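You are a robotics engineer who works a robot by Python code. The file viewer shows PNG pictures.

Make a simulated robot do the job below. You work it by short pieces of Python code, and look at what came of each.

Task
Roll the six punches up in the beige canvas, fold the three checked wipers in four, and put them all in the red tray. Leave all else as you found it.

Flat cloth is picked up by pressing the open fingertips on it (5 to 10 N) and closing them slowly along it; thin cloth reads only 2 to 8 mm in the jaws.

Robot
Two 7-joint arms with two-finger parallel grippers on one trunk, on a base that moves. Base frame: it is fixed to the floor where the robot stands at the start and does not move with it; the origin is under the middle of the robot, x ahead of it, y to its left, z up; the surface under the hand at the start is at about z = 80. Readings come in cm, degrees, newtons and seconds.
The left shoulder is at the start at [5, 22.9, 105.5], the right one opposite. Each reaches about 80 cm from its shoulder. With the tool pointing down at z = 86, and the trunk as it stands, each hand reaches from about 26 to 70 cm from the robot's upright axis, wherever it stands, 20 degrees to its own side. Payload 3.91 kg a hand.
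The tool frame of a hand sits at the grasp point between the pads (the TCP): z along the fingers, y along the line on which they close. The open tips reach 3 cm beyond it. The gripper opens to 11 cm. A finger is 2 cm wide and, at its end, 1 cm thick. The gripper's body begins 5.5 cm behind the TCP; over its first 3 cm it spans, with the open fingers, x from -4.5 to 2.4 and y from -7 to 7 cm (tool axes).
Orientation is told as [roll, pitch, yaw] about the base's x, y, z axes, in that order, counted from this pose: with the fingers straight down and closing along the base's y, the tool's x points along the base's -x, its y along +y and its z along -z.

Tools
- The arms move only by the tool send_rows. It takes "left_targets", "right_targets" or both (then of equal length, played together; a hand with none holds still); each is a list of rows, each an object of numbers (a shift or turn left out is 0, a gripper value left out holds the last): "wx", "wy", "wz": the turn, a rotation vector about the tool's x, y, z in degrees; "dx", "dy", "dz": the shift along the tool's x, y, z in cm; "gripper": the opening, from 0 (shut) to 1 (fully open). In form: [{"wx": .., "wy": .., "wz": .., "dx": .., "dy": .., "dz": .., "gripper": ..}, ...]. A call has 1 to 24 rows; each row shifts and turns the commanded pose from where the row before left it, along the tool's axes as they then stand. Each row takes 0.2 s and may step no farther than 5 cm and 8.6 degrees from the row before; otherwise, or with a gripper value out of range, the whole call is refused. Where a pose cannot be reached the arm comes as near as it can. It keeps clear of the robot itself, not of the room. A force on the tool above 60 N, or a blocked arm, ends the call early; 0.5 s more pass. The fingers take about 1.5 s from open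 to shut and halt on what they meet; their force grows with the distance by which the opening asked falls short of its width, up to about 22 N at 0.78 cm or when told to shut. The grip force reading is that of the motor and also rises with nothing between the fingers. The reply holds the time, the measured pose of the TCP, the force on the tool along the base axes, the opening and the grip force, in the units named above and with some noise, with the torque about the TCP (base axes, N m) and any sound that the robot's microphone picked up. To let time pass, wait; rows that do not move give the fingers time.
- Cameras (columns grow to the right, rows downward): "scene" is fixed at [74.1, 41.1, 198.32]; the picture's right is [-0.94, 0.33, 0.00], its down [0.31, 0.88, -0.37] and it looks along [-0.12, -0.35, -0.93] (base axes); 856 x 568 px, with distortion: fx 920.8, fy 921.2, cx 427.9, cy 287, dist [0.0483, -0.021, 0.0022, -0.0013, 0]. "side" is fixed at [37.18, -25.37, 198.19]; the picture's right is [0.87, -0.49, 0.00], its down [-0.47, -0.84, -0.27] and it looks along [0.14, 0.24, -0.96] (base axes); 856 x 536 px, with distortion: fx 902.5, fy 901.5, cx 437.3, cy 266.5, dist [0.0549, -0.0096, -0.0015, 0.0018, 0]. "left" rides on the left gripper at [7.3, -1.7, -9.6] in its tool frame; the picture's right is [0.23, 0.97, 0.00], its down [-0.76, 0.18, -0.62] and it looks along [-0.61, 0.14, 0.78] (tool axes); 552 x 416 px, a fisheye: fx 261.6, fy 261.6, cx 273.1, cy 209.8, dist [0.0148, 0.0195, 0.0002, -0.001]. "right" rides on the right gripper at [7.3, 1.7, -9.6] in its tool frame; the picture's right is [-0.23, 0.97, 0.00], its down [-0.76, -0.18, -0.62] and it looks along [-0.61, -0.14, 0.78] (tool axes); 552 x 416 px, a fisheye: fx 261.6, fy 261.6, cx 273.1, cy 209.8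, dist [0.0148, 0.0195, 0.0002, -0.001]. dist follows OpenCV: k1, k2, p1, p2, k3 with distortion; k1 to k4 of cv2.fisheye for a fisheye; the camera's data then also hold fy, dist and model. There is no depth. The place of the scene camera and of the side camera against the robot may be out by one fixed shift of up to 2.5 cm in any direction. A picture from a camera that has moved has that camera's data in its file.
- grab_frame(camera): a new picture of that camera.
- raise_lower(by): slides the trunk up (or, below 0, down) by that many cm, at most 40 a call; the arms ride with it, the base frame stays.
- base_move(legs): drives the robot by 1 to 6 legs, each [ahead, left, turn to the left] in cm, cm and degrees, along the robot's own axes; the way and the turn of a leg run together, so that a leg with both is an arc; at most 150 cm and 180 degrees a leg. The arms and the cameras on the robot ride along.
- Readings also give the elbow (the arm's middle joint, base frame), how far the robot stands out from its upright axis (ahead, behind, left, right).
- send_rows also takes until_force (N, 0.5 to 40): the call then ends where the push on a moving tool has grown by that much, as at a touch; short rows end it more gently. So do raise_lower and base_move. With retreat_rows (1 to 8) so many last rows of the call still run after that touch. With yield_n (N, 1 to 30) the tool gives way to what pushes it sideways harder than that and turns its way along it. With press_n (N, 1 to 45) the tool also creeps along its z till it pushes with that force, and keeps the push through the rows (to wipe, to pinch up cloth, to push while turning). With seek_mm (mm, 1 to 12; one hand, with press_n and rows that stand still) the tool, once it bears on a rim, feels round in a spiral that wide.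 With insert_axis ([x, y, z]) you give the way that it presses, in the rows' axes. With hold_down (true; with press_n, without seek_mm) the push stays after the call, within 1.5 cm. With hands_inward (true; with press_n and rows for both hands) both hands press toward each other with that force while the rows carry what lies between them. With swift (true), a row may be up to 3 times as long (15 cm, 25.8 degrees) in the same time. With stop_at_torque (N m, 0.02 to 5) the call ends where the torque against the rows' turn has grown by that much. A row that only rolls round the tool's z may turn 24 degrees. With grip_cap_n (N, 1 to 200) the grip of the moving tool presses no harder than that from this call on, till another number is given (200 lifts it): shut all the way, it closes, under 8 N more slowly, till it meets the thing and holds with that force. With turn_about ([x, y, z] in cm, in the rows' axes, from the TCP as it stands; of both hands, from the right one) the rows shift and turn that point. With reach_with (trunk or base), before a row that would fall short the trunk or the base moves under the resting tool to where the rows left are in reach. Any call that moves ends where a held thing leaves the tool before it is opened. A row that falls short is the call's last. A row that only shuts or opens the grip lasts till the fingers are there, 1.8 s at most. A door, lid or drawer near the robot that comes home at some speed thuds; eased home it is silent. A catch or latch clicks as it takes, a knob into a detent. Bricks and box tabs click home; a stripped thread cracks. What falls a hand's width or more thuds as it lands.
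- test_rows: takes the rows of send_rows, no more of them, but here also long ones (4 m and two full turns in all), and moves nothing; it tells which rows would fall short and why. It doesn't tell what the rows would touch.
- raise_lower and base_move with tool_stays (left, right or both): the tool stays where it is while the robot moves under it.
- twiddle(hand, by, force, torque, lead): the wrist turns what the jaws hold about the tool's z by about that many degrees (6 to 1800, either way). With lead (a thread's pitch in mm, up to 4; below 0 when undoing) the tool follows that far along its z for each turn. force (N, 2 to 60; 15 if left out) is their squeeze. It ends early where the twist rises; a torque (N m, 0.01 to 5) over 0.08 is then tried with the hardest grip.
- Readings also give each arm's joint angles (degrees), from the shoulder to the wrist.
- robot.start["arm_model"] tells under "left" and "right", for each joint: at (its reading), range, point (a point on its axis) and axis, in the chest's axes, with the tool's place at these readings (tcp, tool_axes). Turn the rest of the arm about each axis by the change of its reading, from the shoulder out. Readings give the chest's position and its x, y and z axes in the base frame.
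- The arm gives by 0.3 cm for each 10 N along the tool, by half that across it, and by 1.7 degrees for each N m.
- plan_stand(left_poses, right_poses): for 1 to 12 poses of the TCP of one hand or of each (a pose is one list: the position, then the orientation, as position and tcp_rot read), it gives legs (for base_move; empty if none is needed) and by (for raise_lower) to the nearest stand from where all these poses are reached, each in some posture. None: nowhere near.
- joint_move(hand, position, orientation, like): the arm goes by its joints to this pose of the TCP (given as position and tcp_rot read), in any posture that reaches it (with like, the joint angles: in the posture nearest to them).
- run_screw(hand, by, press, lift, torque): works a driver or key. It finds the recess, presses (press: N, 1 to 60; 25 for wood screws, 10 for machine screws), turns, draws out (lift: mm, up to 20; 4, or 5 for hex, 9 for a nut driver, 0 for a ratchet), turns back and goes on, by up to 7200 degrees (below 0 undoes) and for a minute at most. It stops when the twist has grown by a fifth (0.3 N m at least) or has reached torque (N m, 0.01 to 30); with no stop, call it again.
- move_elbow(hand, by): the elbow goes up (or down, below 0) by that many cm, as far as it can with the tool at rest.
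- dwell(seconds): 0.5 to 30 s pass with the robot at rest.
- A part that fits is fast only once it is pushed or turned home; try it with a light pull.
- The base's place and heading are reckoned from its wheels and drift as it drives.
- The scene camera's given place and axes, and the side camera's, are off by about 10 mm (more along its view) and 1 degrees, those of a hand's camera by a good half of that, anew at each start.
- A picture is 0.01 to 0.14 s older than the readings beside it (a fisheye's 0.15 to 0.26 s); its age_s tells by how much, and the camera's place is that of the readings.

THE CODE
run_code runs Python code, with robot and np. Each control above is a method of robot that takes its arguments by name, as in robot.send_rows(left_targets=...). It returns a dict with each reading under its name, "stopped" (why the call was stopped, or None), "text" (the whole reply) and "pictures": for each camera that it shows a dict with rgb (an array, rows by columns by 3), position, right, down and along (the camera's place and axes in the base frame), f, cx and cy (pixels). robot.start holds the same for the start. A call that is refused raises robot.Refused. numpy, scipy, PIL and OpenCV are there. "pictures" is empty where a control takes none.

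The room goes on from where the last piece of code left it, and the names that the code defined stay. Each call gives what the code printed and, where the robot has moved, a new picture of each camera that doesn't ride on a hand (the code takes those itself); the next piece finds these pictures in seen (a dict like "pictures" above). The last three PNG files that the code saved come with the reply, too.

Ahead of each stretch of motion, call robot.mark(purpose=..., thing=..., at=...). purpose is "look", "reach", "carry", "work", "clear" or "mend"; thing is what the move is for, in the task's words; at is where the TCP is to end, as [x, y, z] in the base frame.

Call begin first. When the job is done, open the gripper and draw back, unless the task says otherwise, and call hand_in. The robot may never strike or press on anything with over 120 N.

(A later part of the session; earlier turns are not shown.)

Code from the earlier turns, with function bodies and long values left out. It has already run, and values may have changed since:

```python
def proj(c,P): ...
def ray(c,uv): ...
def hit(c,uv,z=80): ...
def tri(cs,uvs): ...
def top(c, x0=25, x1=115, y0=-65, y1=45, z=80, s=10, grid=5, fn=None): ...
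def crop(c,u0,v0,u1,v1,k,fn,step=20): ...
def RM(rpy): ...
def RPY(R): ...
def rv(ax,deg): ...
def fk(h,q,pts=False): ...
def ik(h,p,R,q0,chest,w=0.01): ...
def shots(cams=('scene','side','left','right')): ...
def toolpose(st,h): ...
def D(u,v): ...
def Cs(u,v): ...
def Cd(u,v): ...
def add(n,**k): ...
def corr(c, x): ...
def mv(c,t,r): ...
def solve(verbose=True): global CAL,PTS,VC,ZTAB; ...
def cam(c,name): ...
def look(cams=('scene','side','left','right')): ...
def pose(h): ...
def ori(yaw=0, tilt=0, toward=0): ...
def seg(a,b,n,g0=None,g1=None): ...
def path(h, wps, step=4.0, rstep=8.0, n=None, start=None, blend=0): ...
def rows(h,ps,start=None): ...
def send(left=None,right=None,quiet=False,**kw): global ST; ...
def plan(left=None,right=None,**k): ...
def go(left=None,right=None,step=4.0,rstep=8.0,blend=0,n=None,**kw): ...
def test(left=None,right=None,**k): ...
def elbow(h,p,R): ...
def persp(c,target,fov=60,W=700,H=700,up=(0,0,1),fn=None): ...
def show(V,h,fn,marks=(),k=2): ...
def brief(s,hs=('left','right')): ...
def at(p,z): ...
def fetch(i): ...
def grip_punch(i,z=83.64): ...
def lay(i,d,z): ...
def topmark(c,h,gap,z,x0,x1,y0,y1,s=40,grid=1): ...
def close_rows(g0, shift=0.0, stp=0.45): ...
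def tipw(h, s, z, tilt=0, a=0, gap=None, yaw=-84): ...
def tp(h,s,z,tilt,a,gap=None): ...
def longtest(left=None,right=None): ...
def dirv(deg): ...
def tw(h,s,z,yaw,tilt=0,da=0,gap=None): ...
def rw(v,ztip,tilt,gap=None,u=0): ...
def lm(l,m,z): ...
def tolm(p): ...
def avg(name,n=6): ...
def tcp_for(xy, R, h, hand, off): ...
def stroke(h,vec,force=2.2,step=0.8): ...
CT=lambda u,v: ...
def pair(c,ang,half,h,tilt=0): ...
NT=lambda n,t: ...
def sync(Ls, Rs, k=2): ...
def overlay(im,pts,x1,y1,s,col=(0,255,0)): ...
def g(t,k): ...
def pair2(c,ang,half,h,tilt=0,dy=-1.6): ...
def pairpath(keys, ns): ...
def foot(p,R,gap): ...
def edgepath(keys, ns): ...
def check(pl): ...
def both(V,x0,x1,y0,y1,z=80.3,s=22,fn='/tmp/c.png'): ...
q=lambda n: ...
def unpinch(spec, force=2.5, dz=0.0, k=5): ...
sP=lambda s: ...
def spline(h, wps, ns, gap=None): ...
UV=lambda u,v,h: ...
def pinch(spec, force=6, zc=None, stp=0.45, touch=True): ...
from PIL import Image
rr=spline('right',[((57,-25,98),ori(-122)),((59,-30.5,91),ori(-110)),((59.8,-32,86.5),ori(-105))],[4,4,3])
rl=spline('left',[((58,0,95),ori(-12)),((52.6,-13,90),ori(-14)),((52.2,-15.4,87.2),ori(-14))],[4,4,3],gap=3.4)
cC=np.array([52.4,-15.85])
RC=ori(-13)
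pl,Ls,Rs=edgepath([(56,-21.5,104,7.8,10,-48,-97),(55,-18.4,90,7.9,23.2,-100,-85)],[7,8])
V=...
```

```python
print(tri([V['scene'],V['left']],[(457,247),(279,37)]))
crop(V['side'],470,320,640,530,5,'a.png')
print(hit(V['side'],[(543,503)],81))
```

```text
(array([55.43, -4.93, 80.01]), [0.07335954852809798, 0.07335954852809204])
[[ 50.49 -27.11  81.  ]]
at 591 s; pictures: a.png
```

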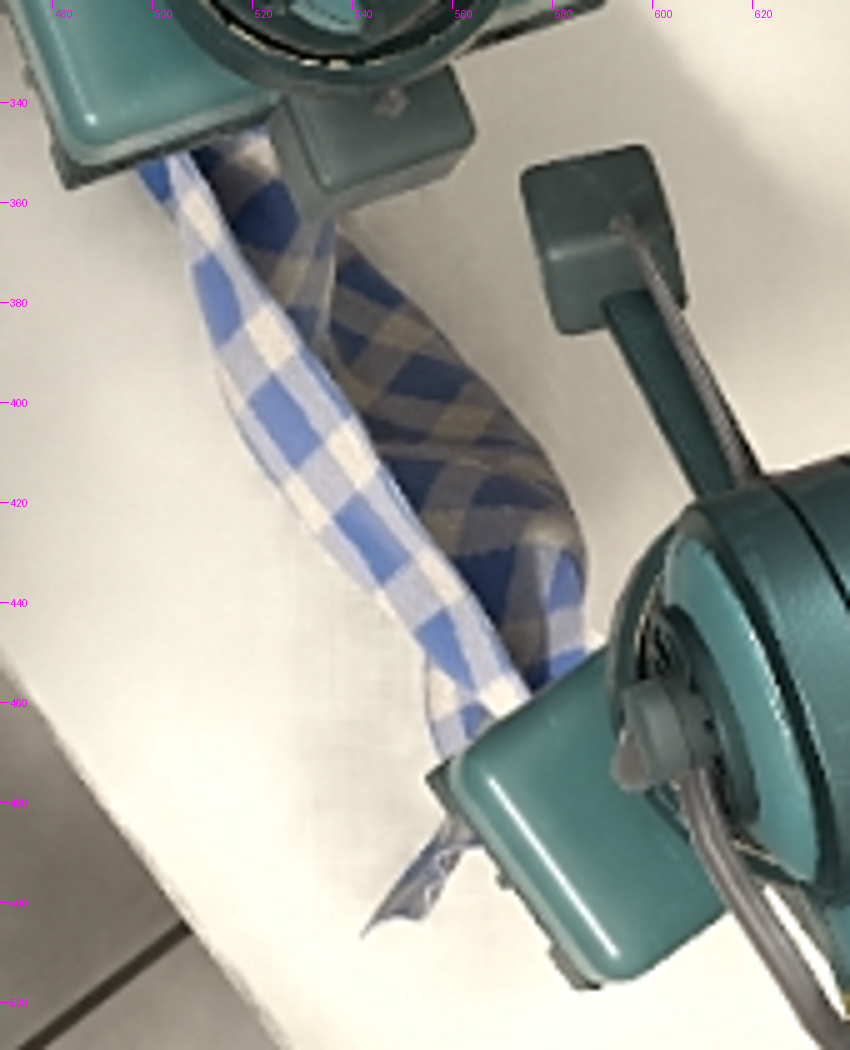

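```python
pl,Ls,Rs=edgepath([(58.3,-18.4,90,7.9,20.2,-100,-85),(65.5,-18.5,90,7.9,14.8,-100,-85),(73.3,-18.6,90,7.9,9.2,-100,-85)],[4,6,6])
robot.mark(purpose='work',thing='blue checked wiper',at=[73.3,-10.7,92.5])
if check(pl):
    send(**pl)
    V=look();both(V,46,82,-38,4,80.2,20,'a.png');show(V,'left','b.png');show(V,'right','c.png')
```

```text
every row is in reach
  l [ 73.24 -10.79  92.52] [   0.3    0.1 -100.2] F [-0.3 -0.6  0.2] gap 0.22 gf 20.6 elb [ 54.  12. 112.]
  r [ 73.21 -26.54  92.  ] [ -0.1   0.1 -84.9] F [-0.1  0.5 -0.2] gap 0.26 gf 14.9 elb [ 53. -49. 109.]
at 595 s; pictures: scene, side, a.png, b.png, c.png
```

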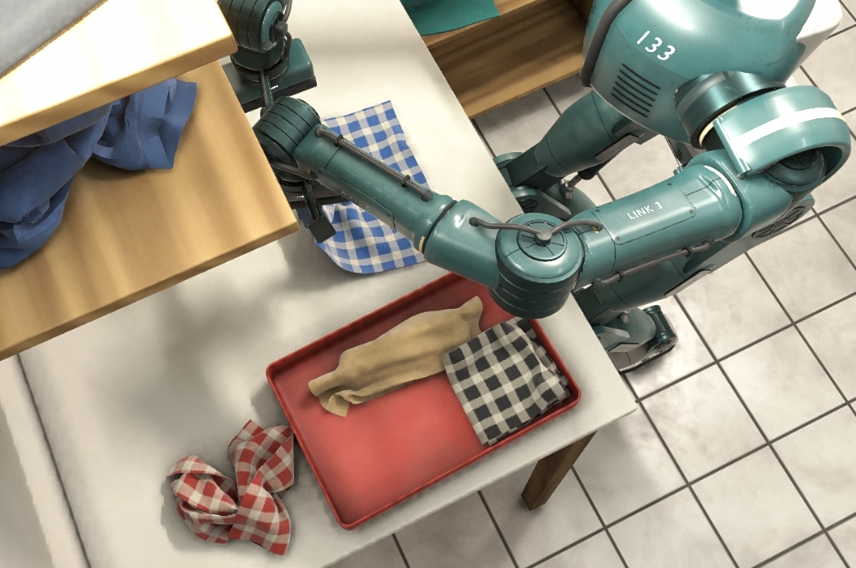

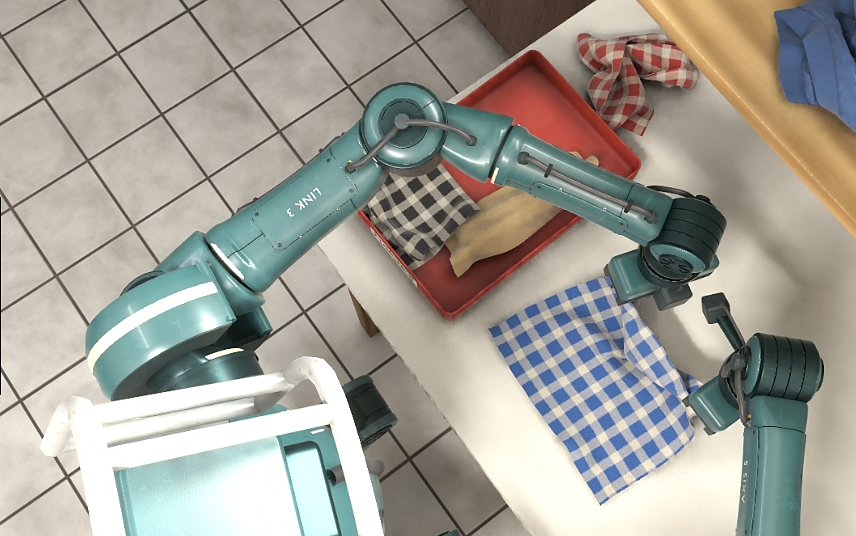

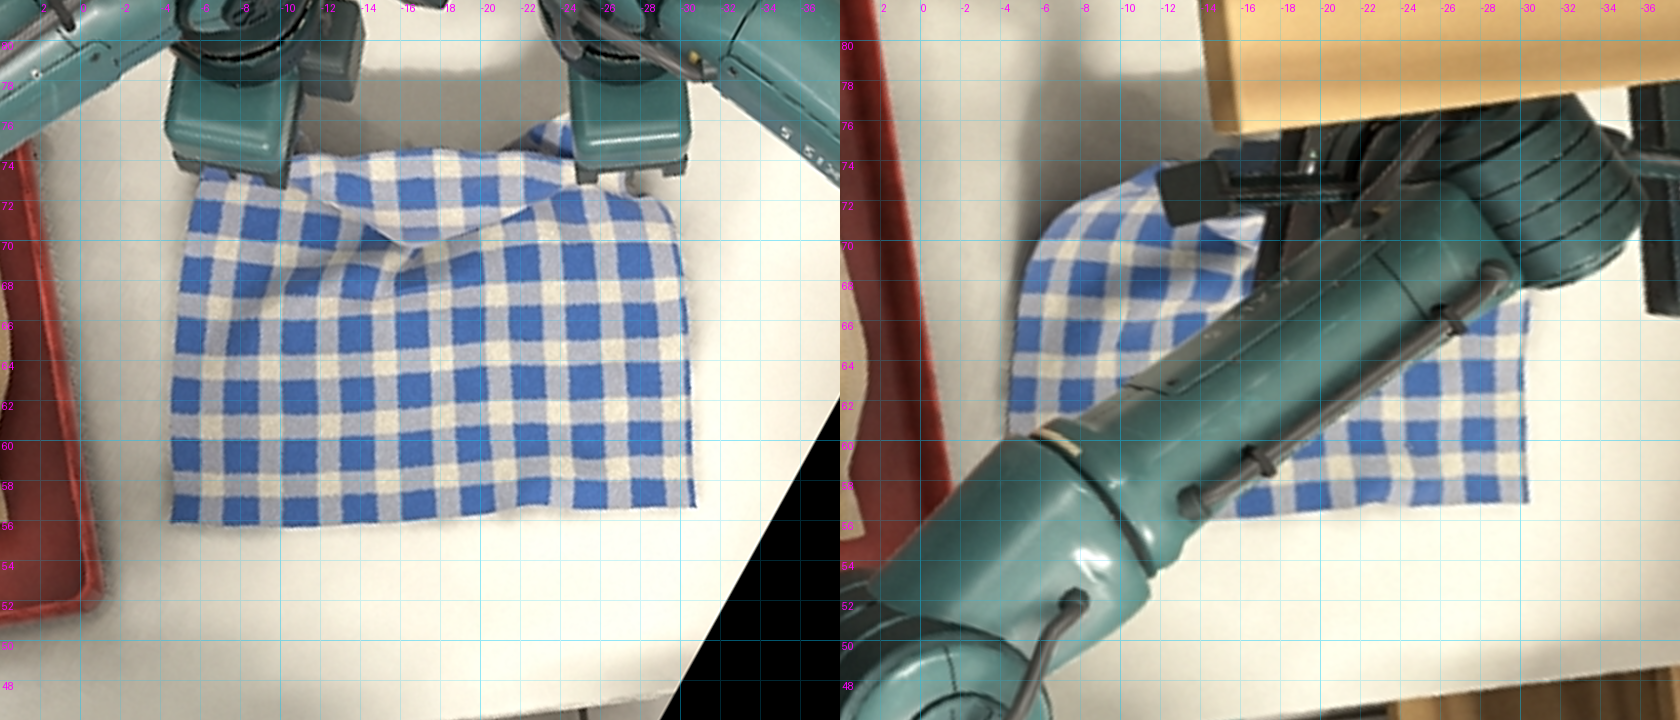

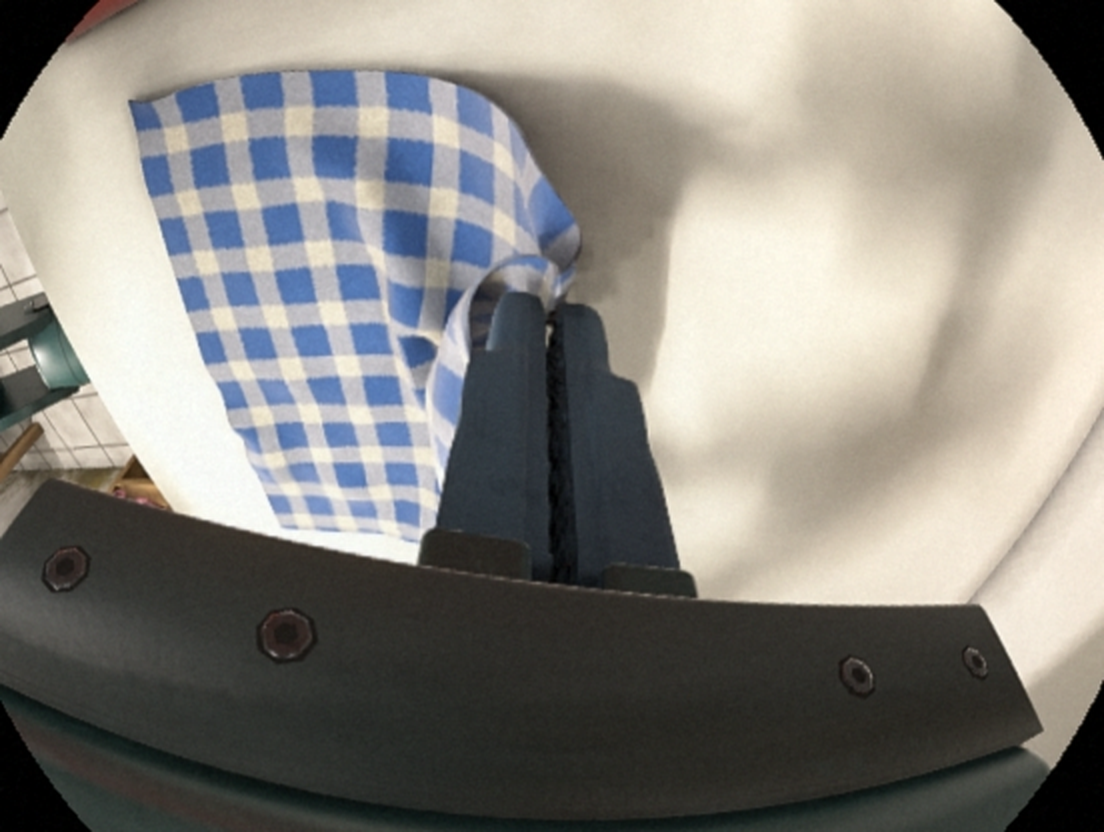

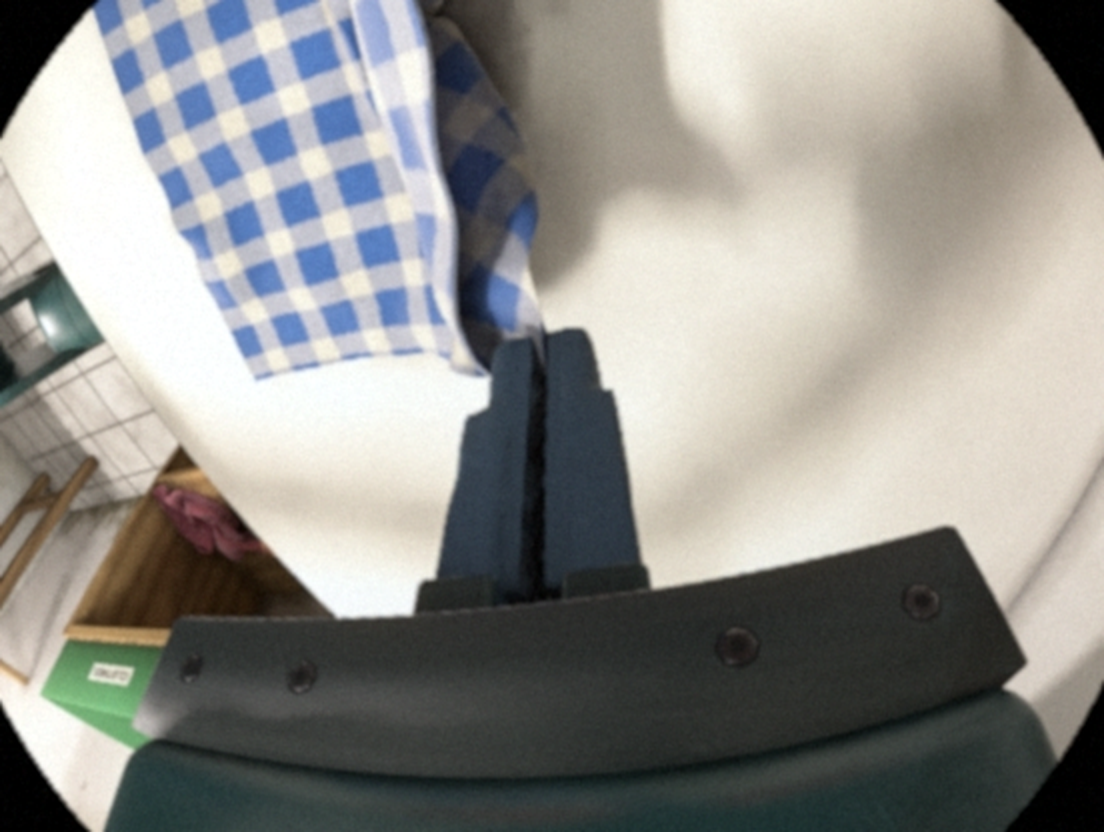

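```python
cl=avg('left',5);cs=avg('side',5);cc=avg('scene',5)
crop(cl,50,20,320,290,4.5,'a.png')
crop(cs,470,240,750,520,4.5,'b.png')
im=top(cl,x0=52,x1=76,y0=-34,y1=0,z=80.1,s=30,grid=2);Image.fromarray(im).save('c.png')
```

```text
at 595 s; pictures: a.png, b.png, c.png
```

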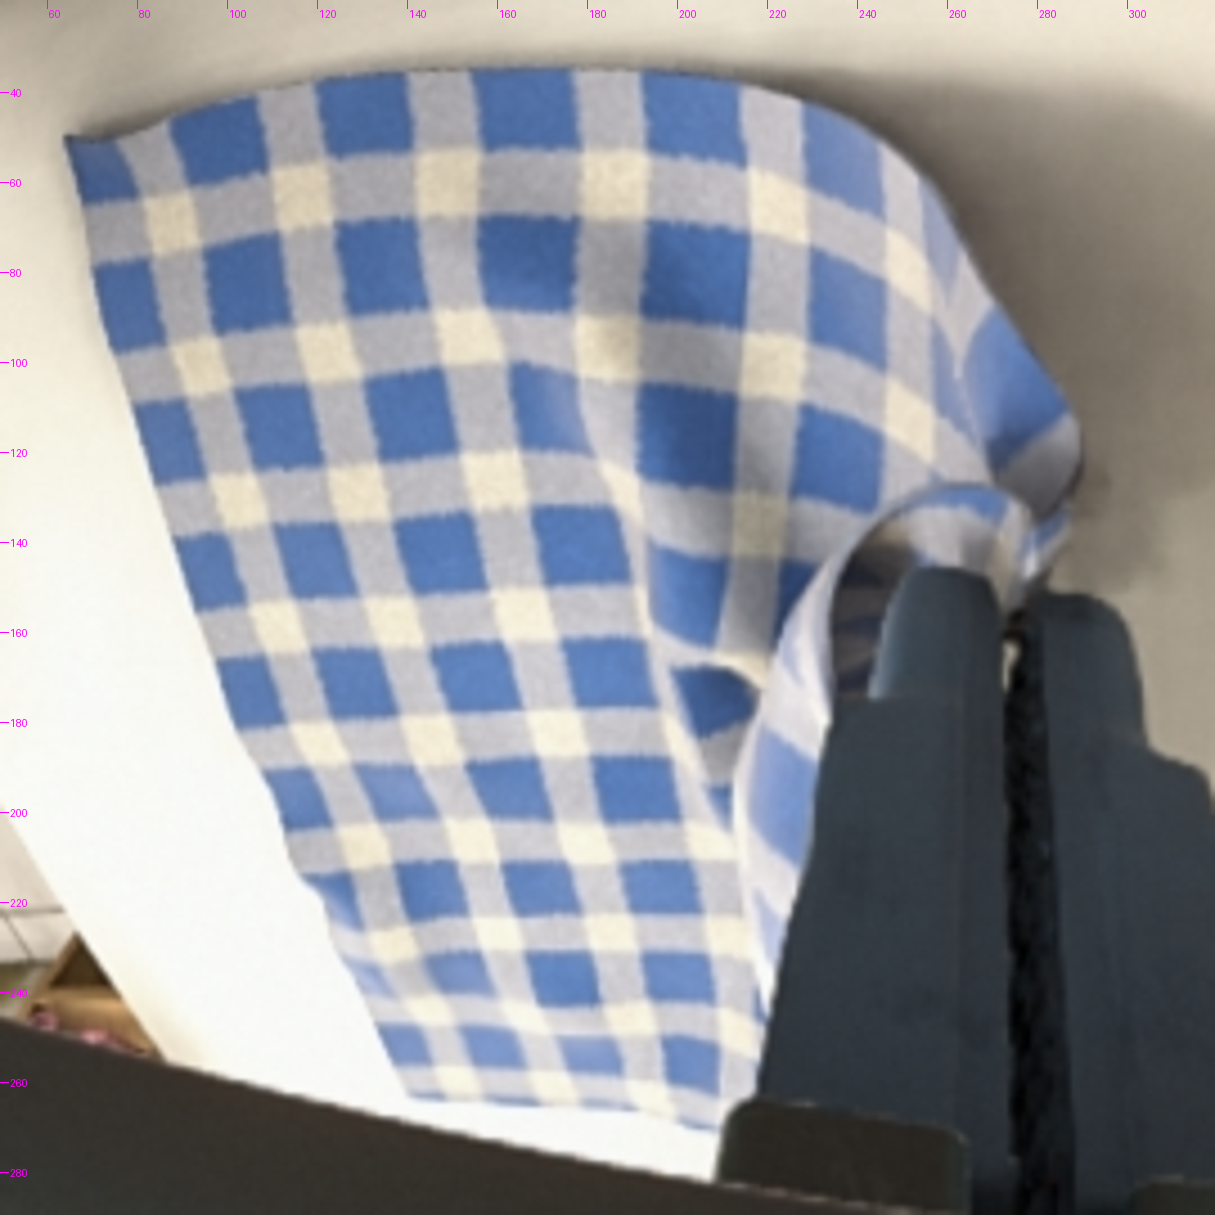

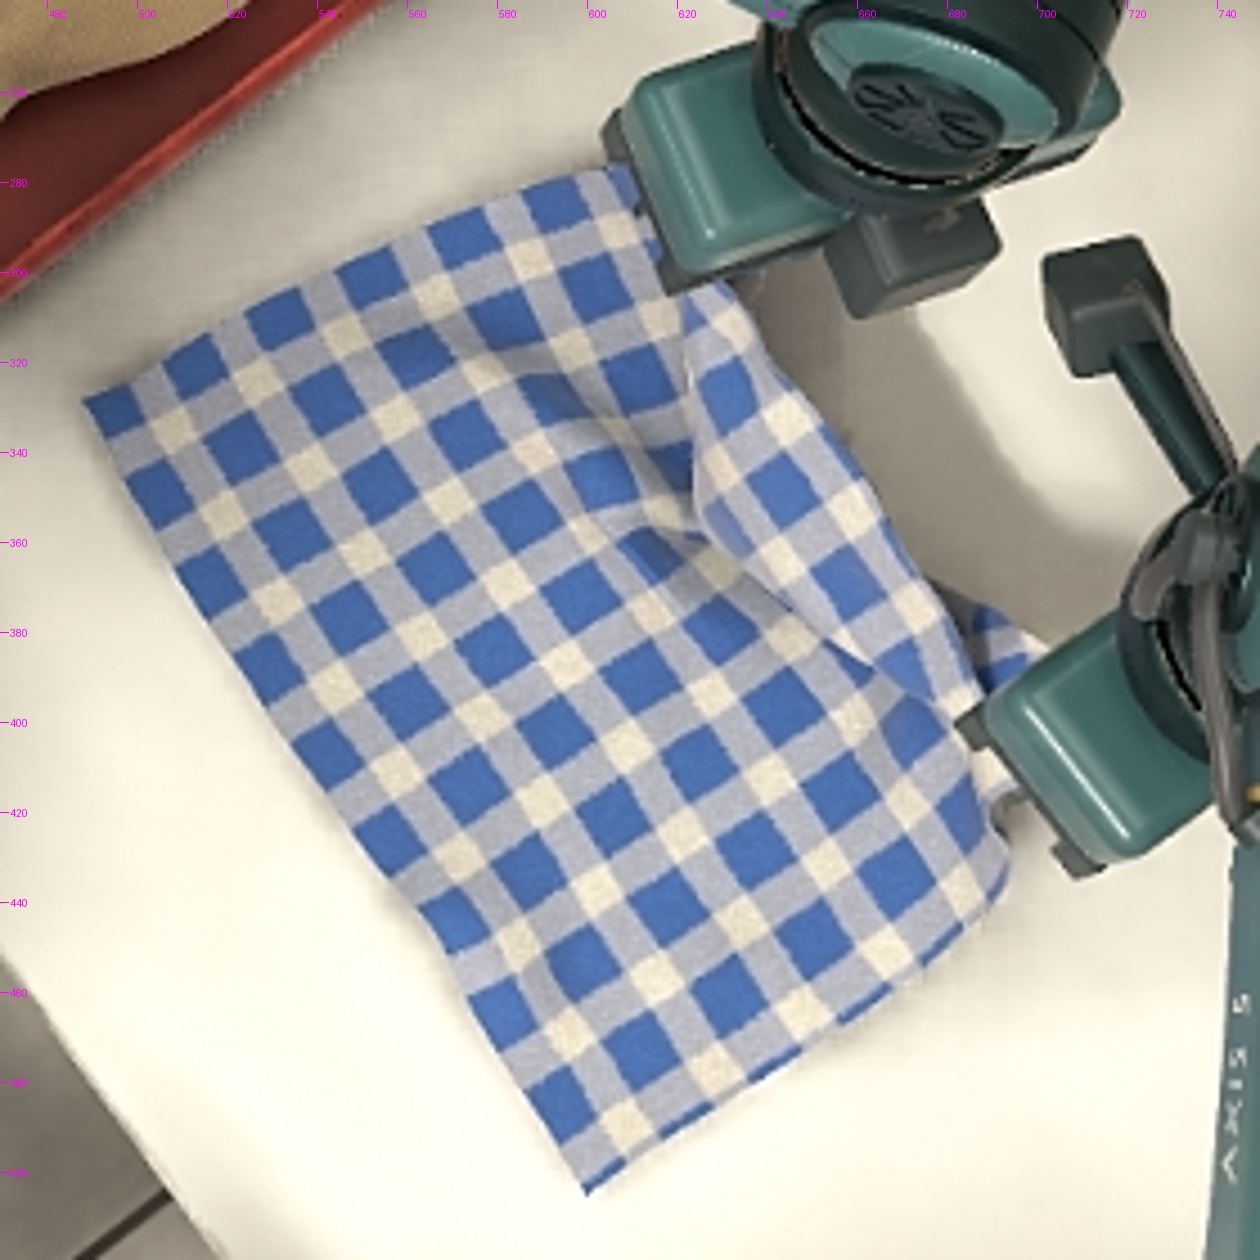

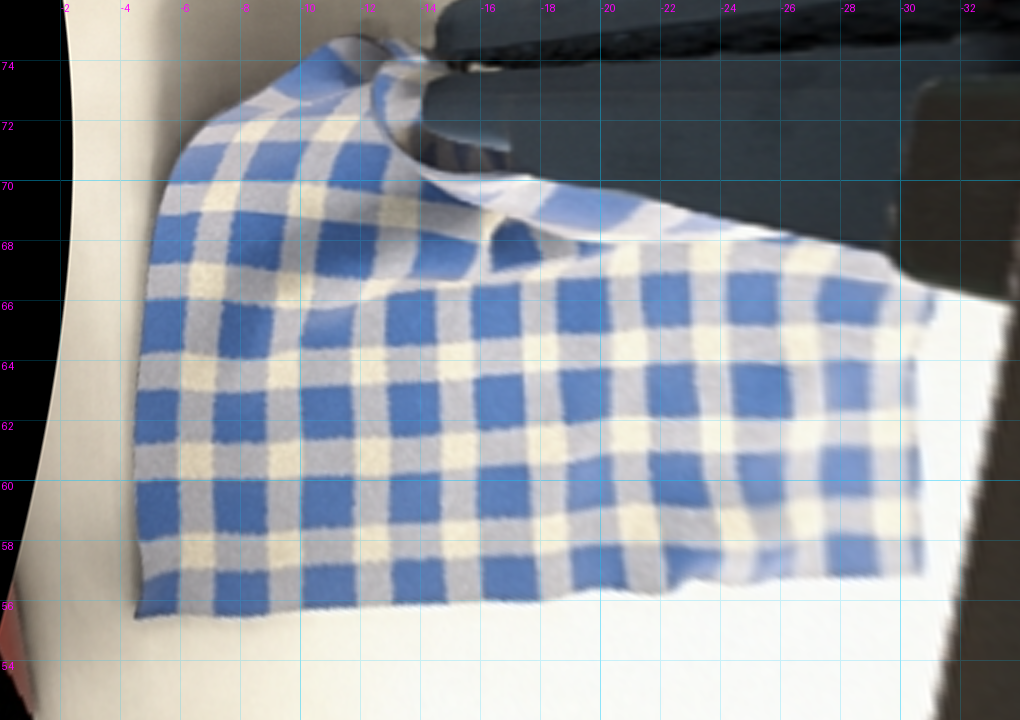

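```python
ang=92.5
pl,Ls,Rs=edgepath([(70.5,-17.6,91,9.0,11.0,-90,-94),(64.5,-16.9,ang,9.2,9.2,-68,-112),(60.4,-16.8,ang,9.2,5.2,-50,-127),(58.9,-16.8,ang,9.2,2.4,ang-135,ang-225)],[4,5,4,3])
robot.mark(purpose='work',thing='blue checked wiper',at=[58.1,-7.6,84.0])
if check(pl):
    send(**pl)
    V=look();both(V,46,82,-38,4,80.2,20,'a.png');show(V,'left','b.png');show(V,'right','c.png')
```

```text
every row is in reach
  l [58.4  -7.61 85.75] [ -0.3   0.1 -42.5] F [ 0.1 -0.5  0.4] gap 0.18 gf 20.3 elb [ 51.  20. 113.]
  r [ 59.27 -25.99  85.39] [   0.2   -0.3 -132.7] F [ 0.   0.3 -0.1] gap 0.26 gf 14.2 elb [ 50. -54. 108.]
at 599 s; pictures: scene, side, a.png, b.png, c.png
```

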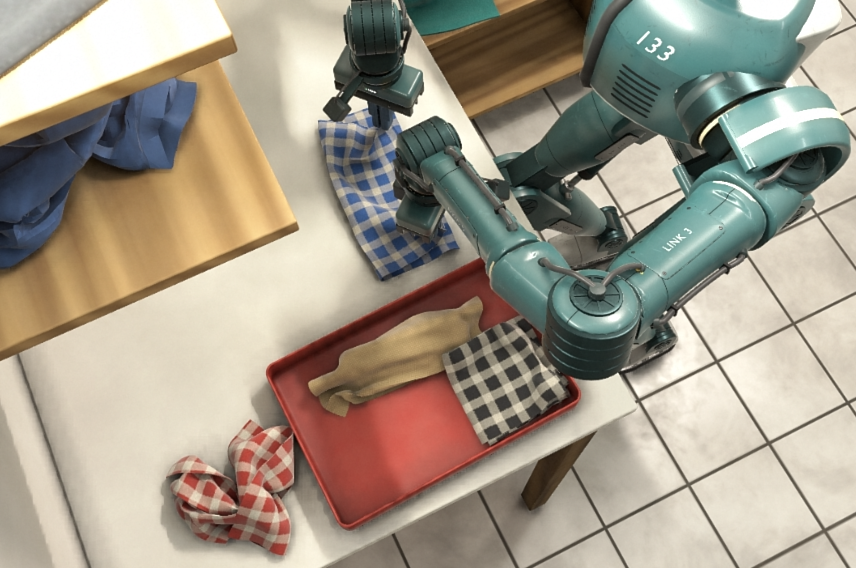

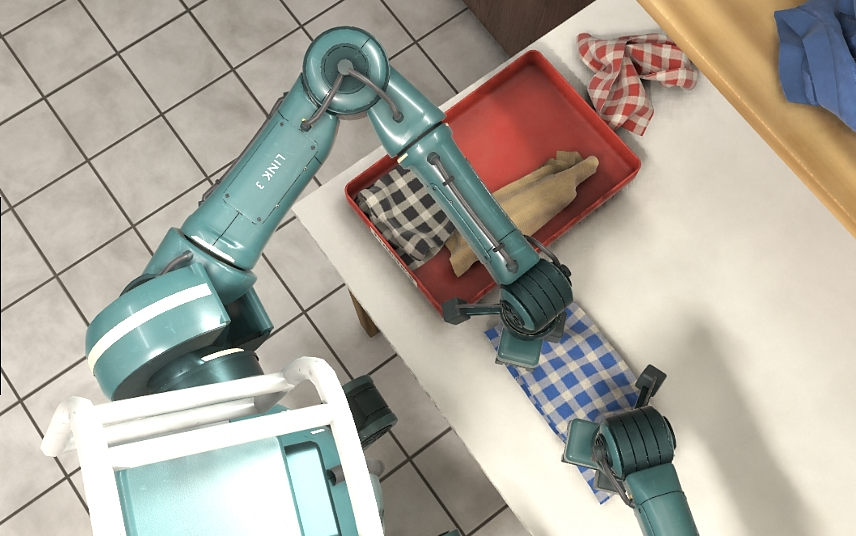

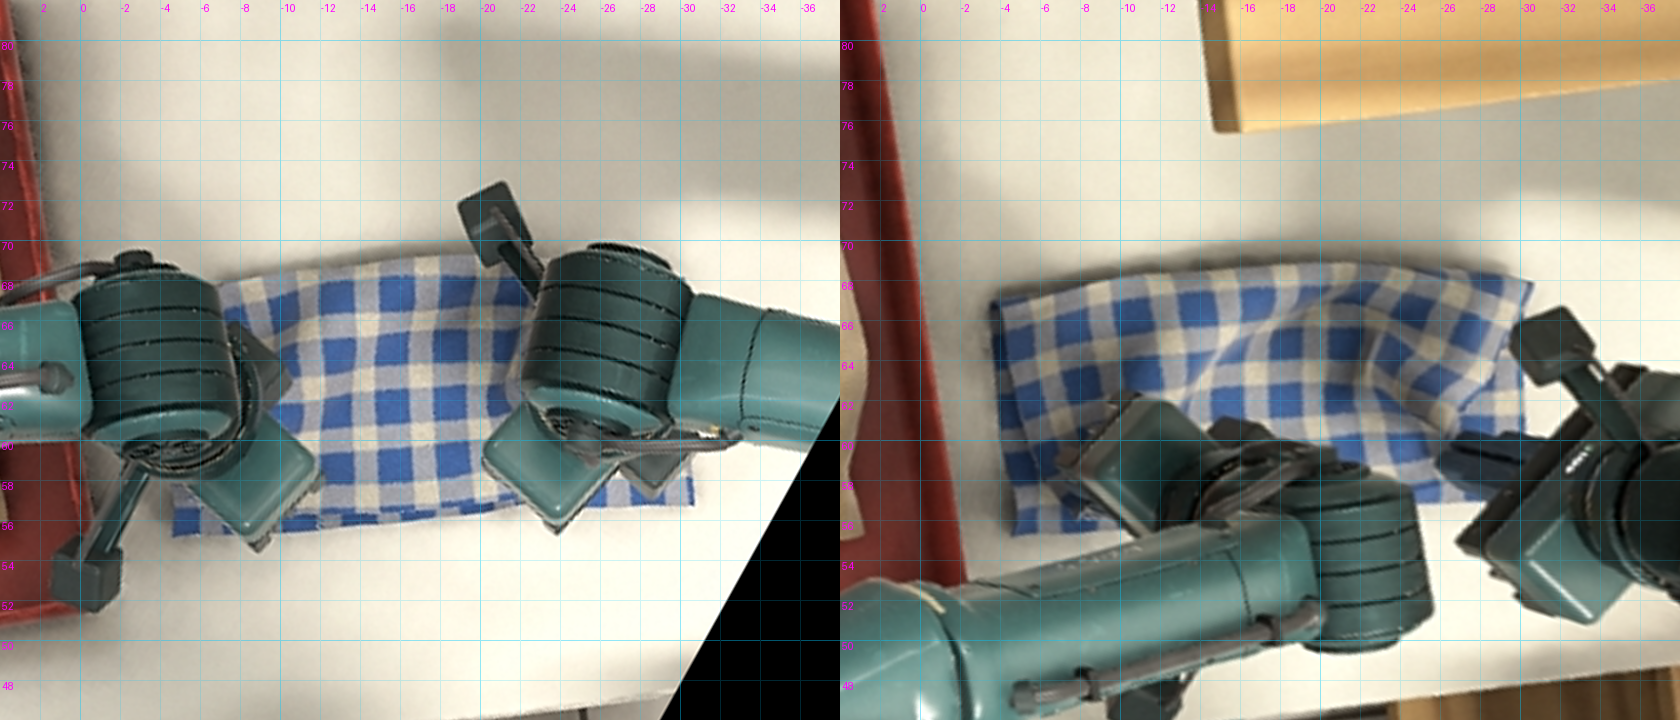

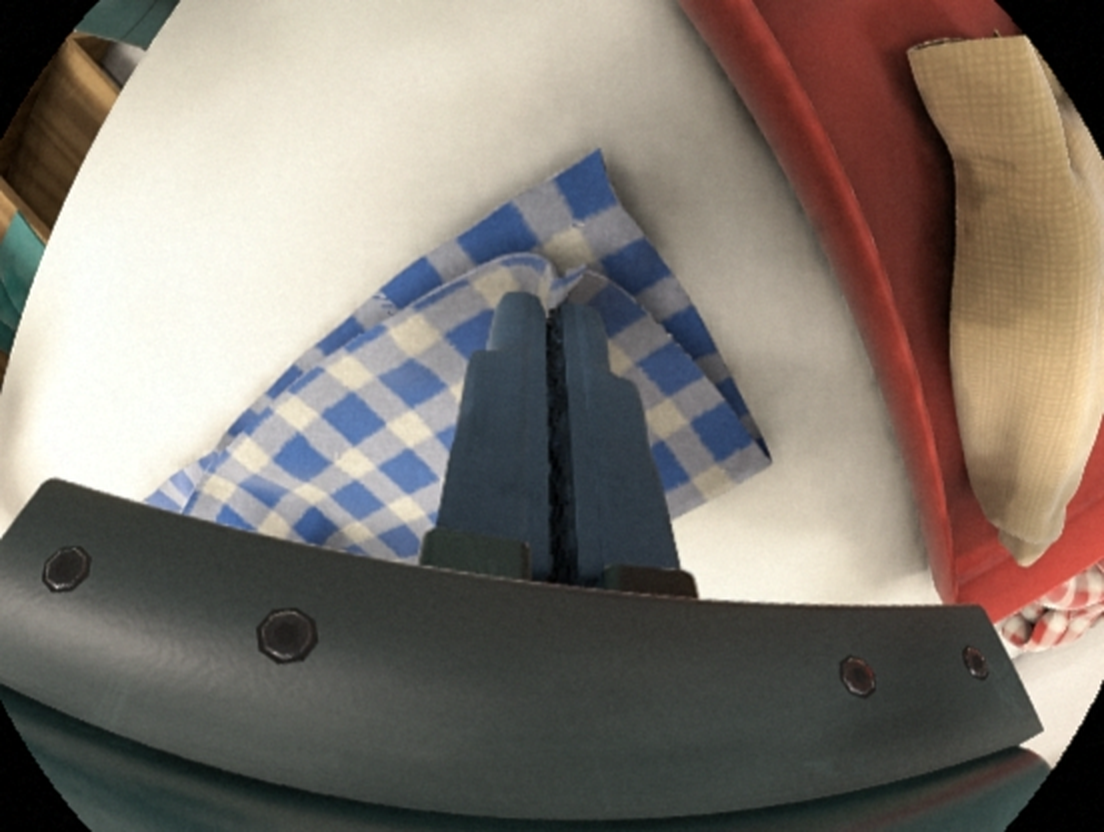

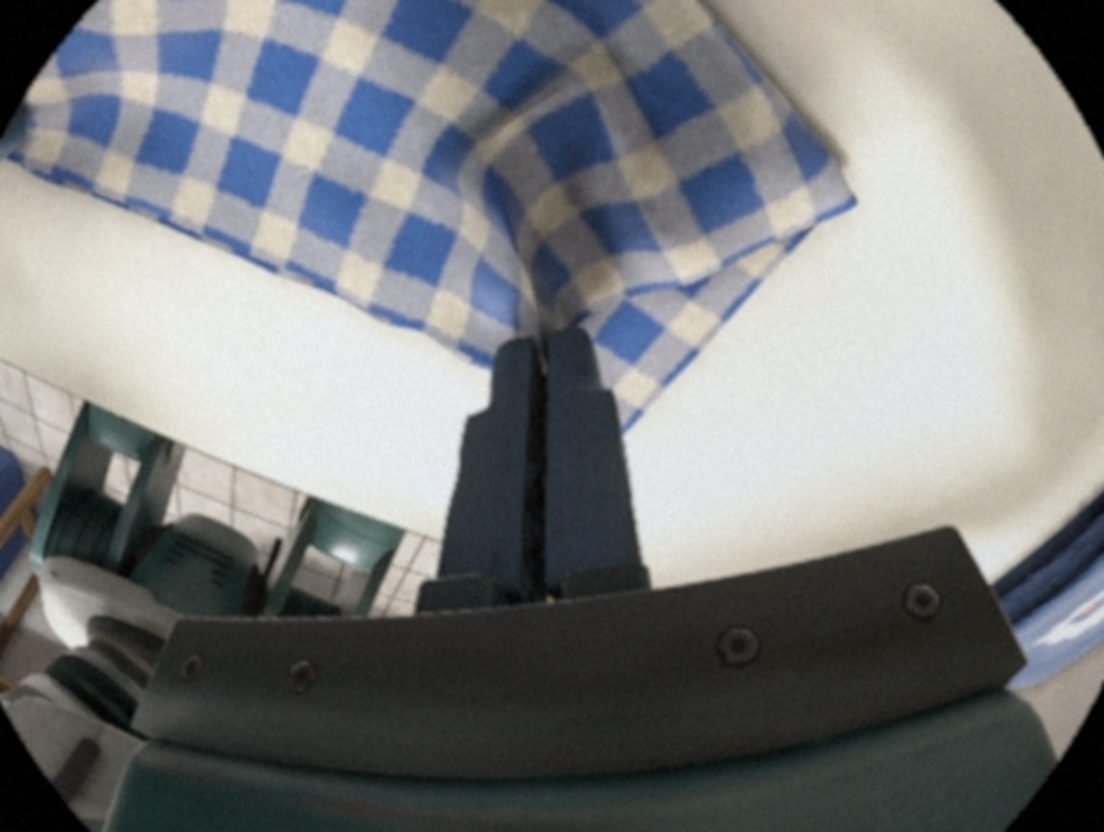

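```python
ang=93.5
robot.mark(purpose='work',thing='blue checked wiper',at=[57.8,-7.7,84.0])
go(left=[((57.8,-7.7,84.05),ori(ang-135))],right=[((59.05,-26.1,83.65),ori(ang-225))],step=0.7,quiet=True)
e=dirv(ang)
robot.mark(purpose='clear',thing='blue checked wiper',at=[57.7,-6.6,83.6])
unpinch({'left':(3.4,1.15*e),'right':(3.4,-1.15*e)},force=2.5,dz=0.45)
V=look(('left','right'));show(V,'left','b.png');show(V,'right','c.png')
```

```text
l [57.79 -6.6  83.62] [ -0.1   0.1 -41.6] F [-0.4 -0.1  0.2] gap 3.37 gf 0.0 elb [ 51.  21. 112.]
  r [ 59.11 -27.19  83.09] [  -0.1    0.2 -131.5] F [0.1 1.4 2.6] gap 3.37 gf 0.0 elb [ 50. -55. 106.]
at 602 s; pictures: scene, side, b.png, c.png
```

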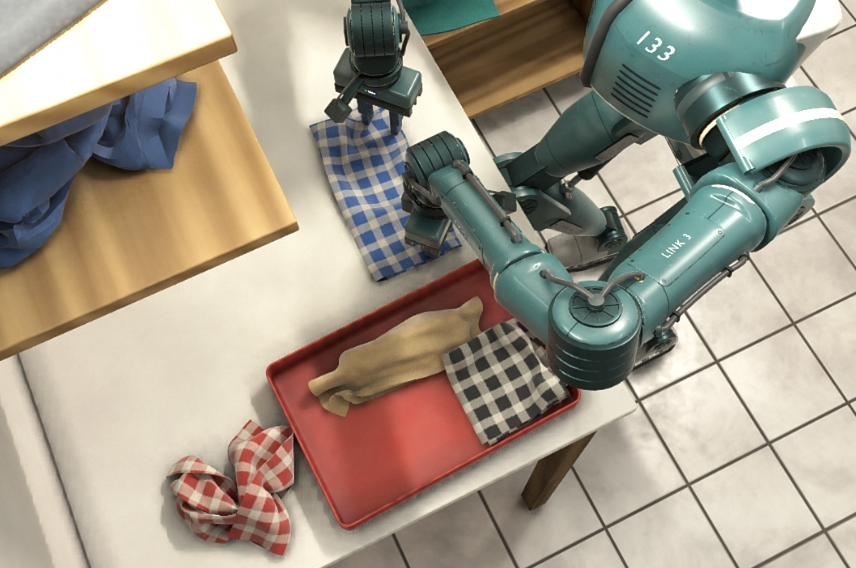

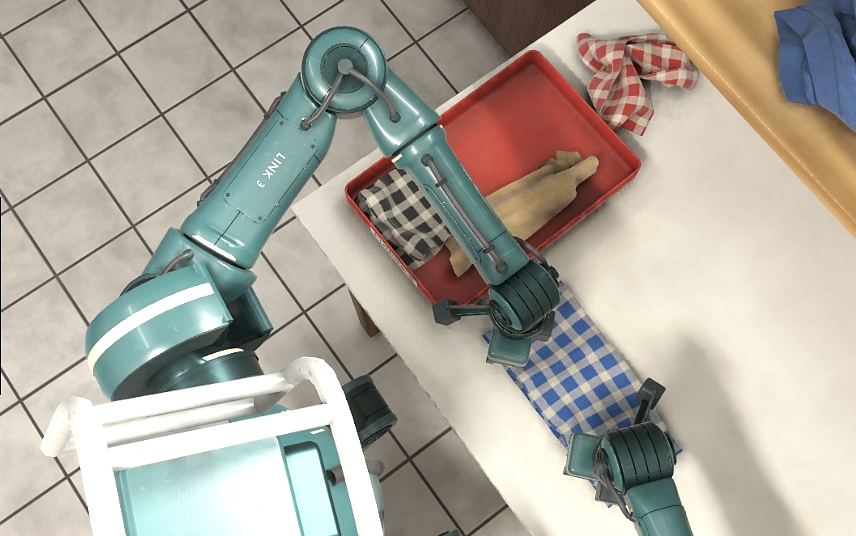

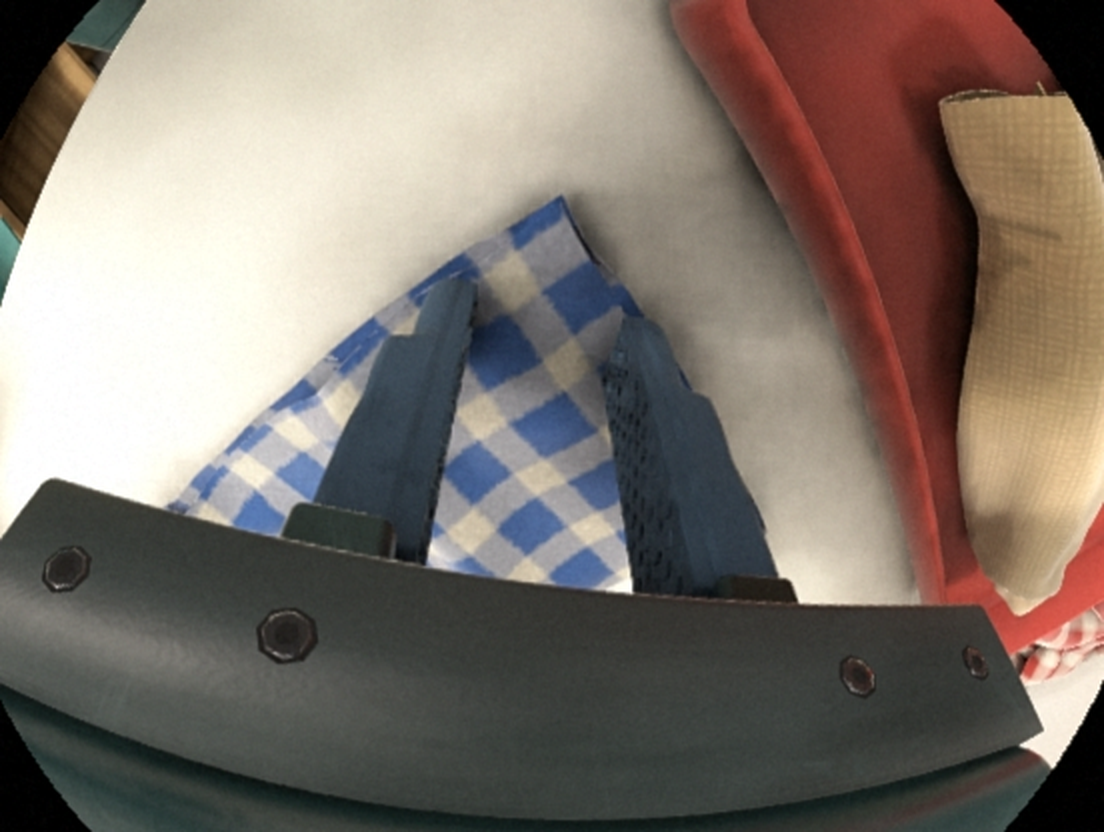

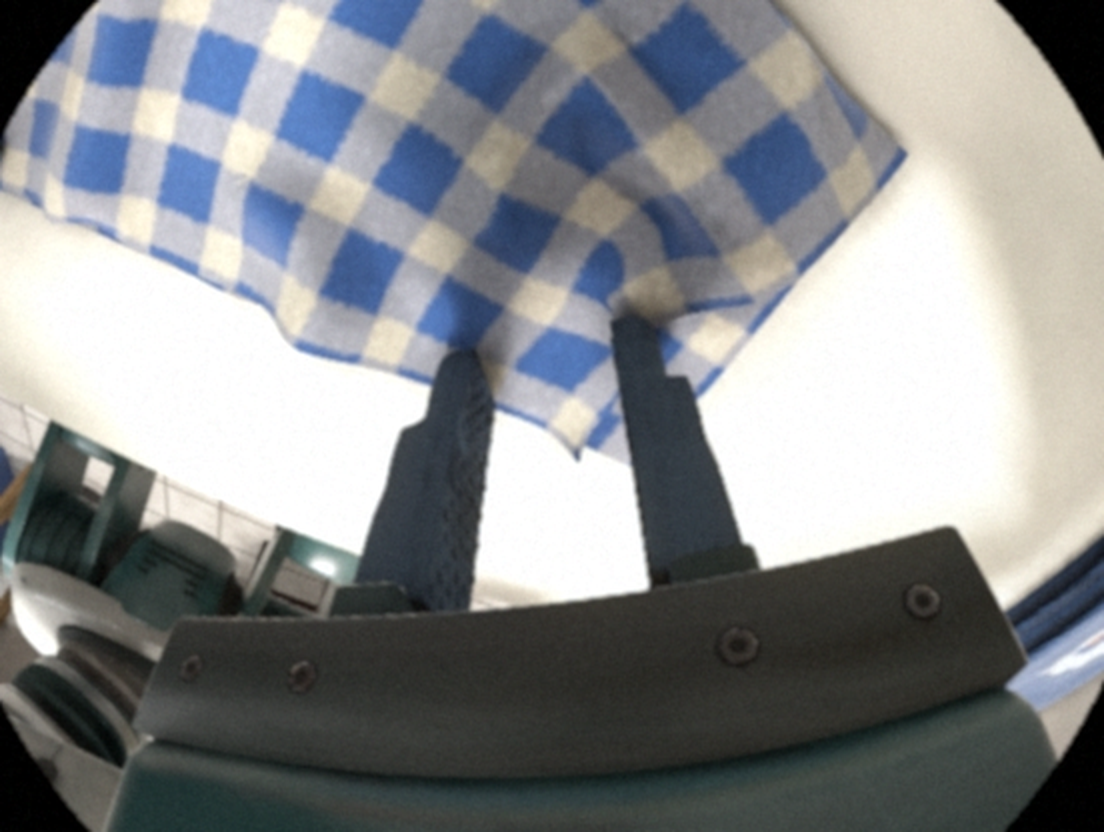

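```python
robot.mark(purpose='reach',thing='blue checked wiper, end of the folded strip',at=[62.6,-28.2,86.5])
pL=pose('left')[0];pR=pose('right')[0]
rl=spline('left',[(pL+[0,0,3.0],ori(-41)),((60,-16,90),ori(-20)),((62.4,-27.5,88.3),ori(3)),((62.6,-28.3,86.8),ori(3.5))],[3,4,5,2])
for i,r in enumerate(rl):
    if i>=4: r['gripper']=4.5/11
rr=spline('right',[(pR+[0,0,3.0],ori(-131.5)),((56,-38,92),ori(-133)),((53,-48,94),ori(-135))],[3,4,5])
pl={'left':rl,'right':rr+[{}]*2}
if check(pl):
    send(**pl)
    V=look();both(V,46,82,-38,4,80.3,20,'a.png');show(V,'left','b.png')
    Image.fromarray(top(V['left'],x0=53,x1=73,y0=-35,y1=-17,z=80.3,s=45,grid=2)).save('c.png')
```

```text
every row is in reach
  l [ 62.73 -28.27  86.76] [0.  0.  3.8] F [-0.1 -0.2  0.4] gap 4.44 gf 0.0 elb [ 53.  -0. 112.]
  r [ 53.04 -48.06  93.94] [  -0.1    0.  -135. ] F [-0.2  0.5  0.2] gap 3.4 gf 0.0 elb [ 31. -68. 107.]
at 606 s; pictures: scene, side, a.png, b.png, c.png
```

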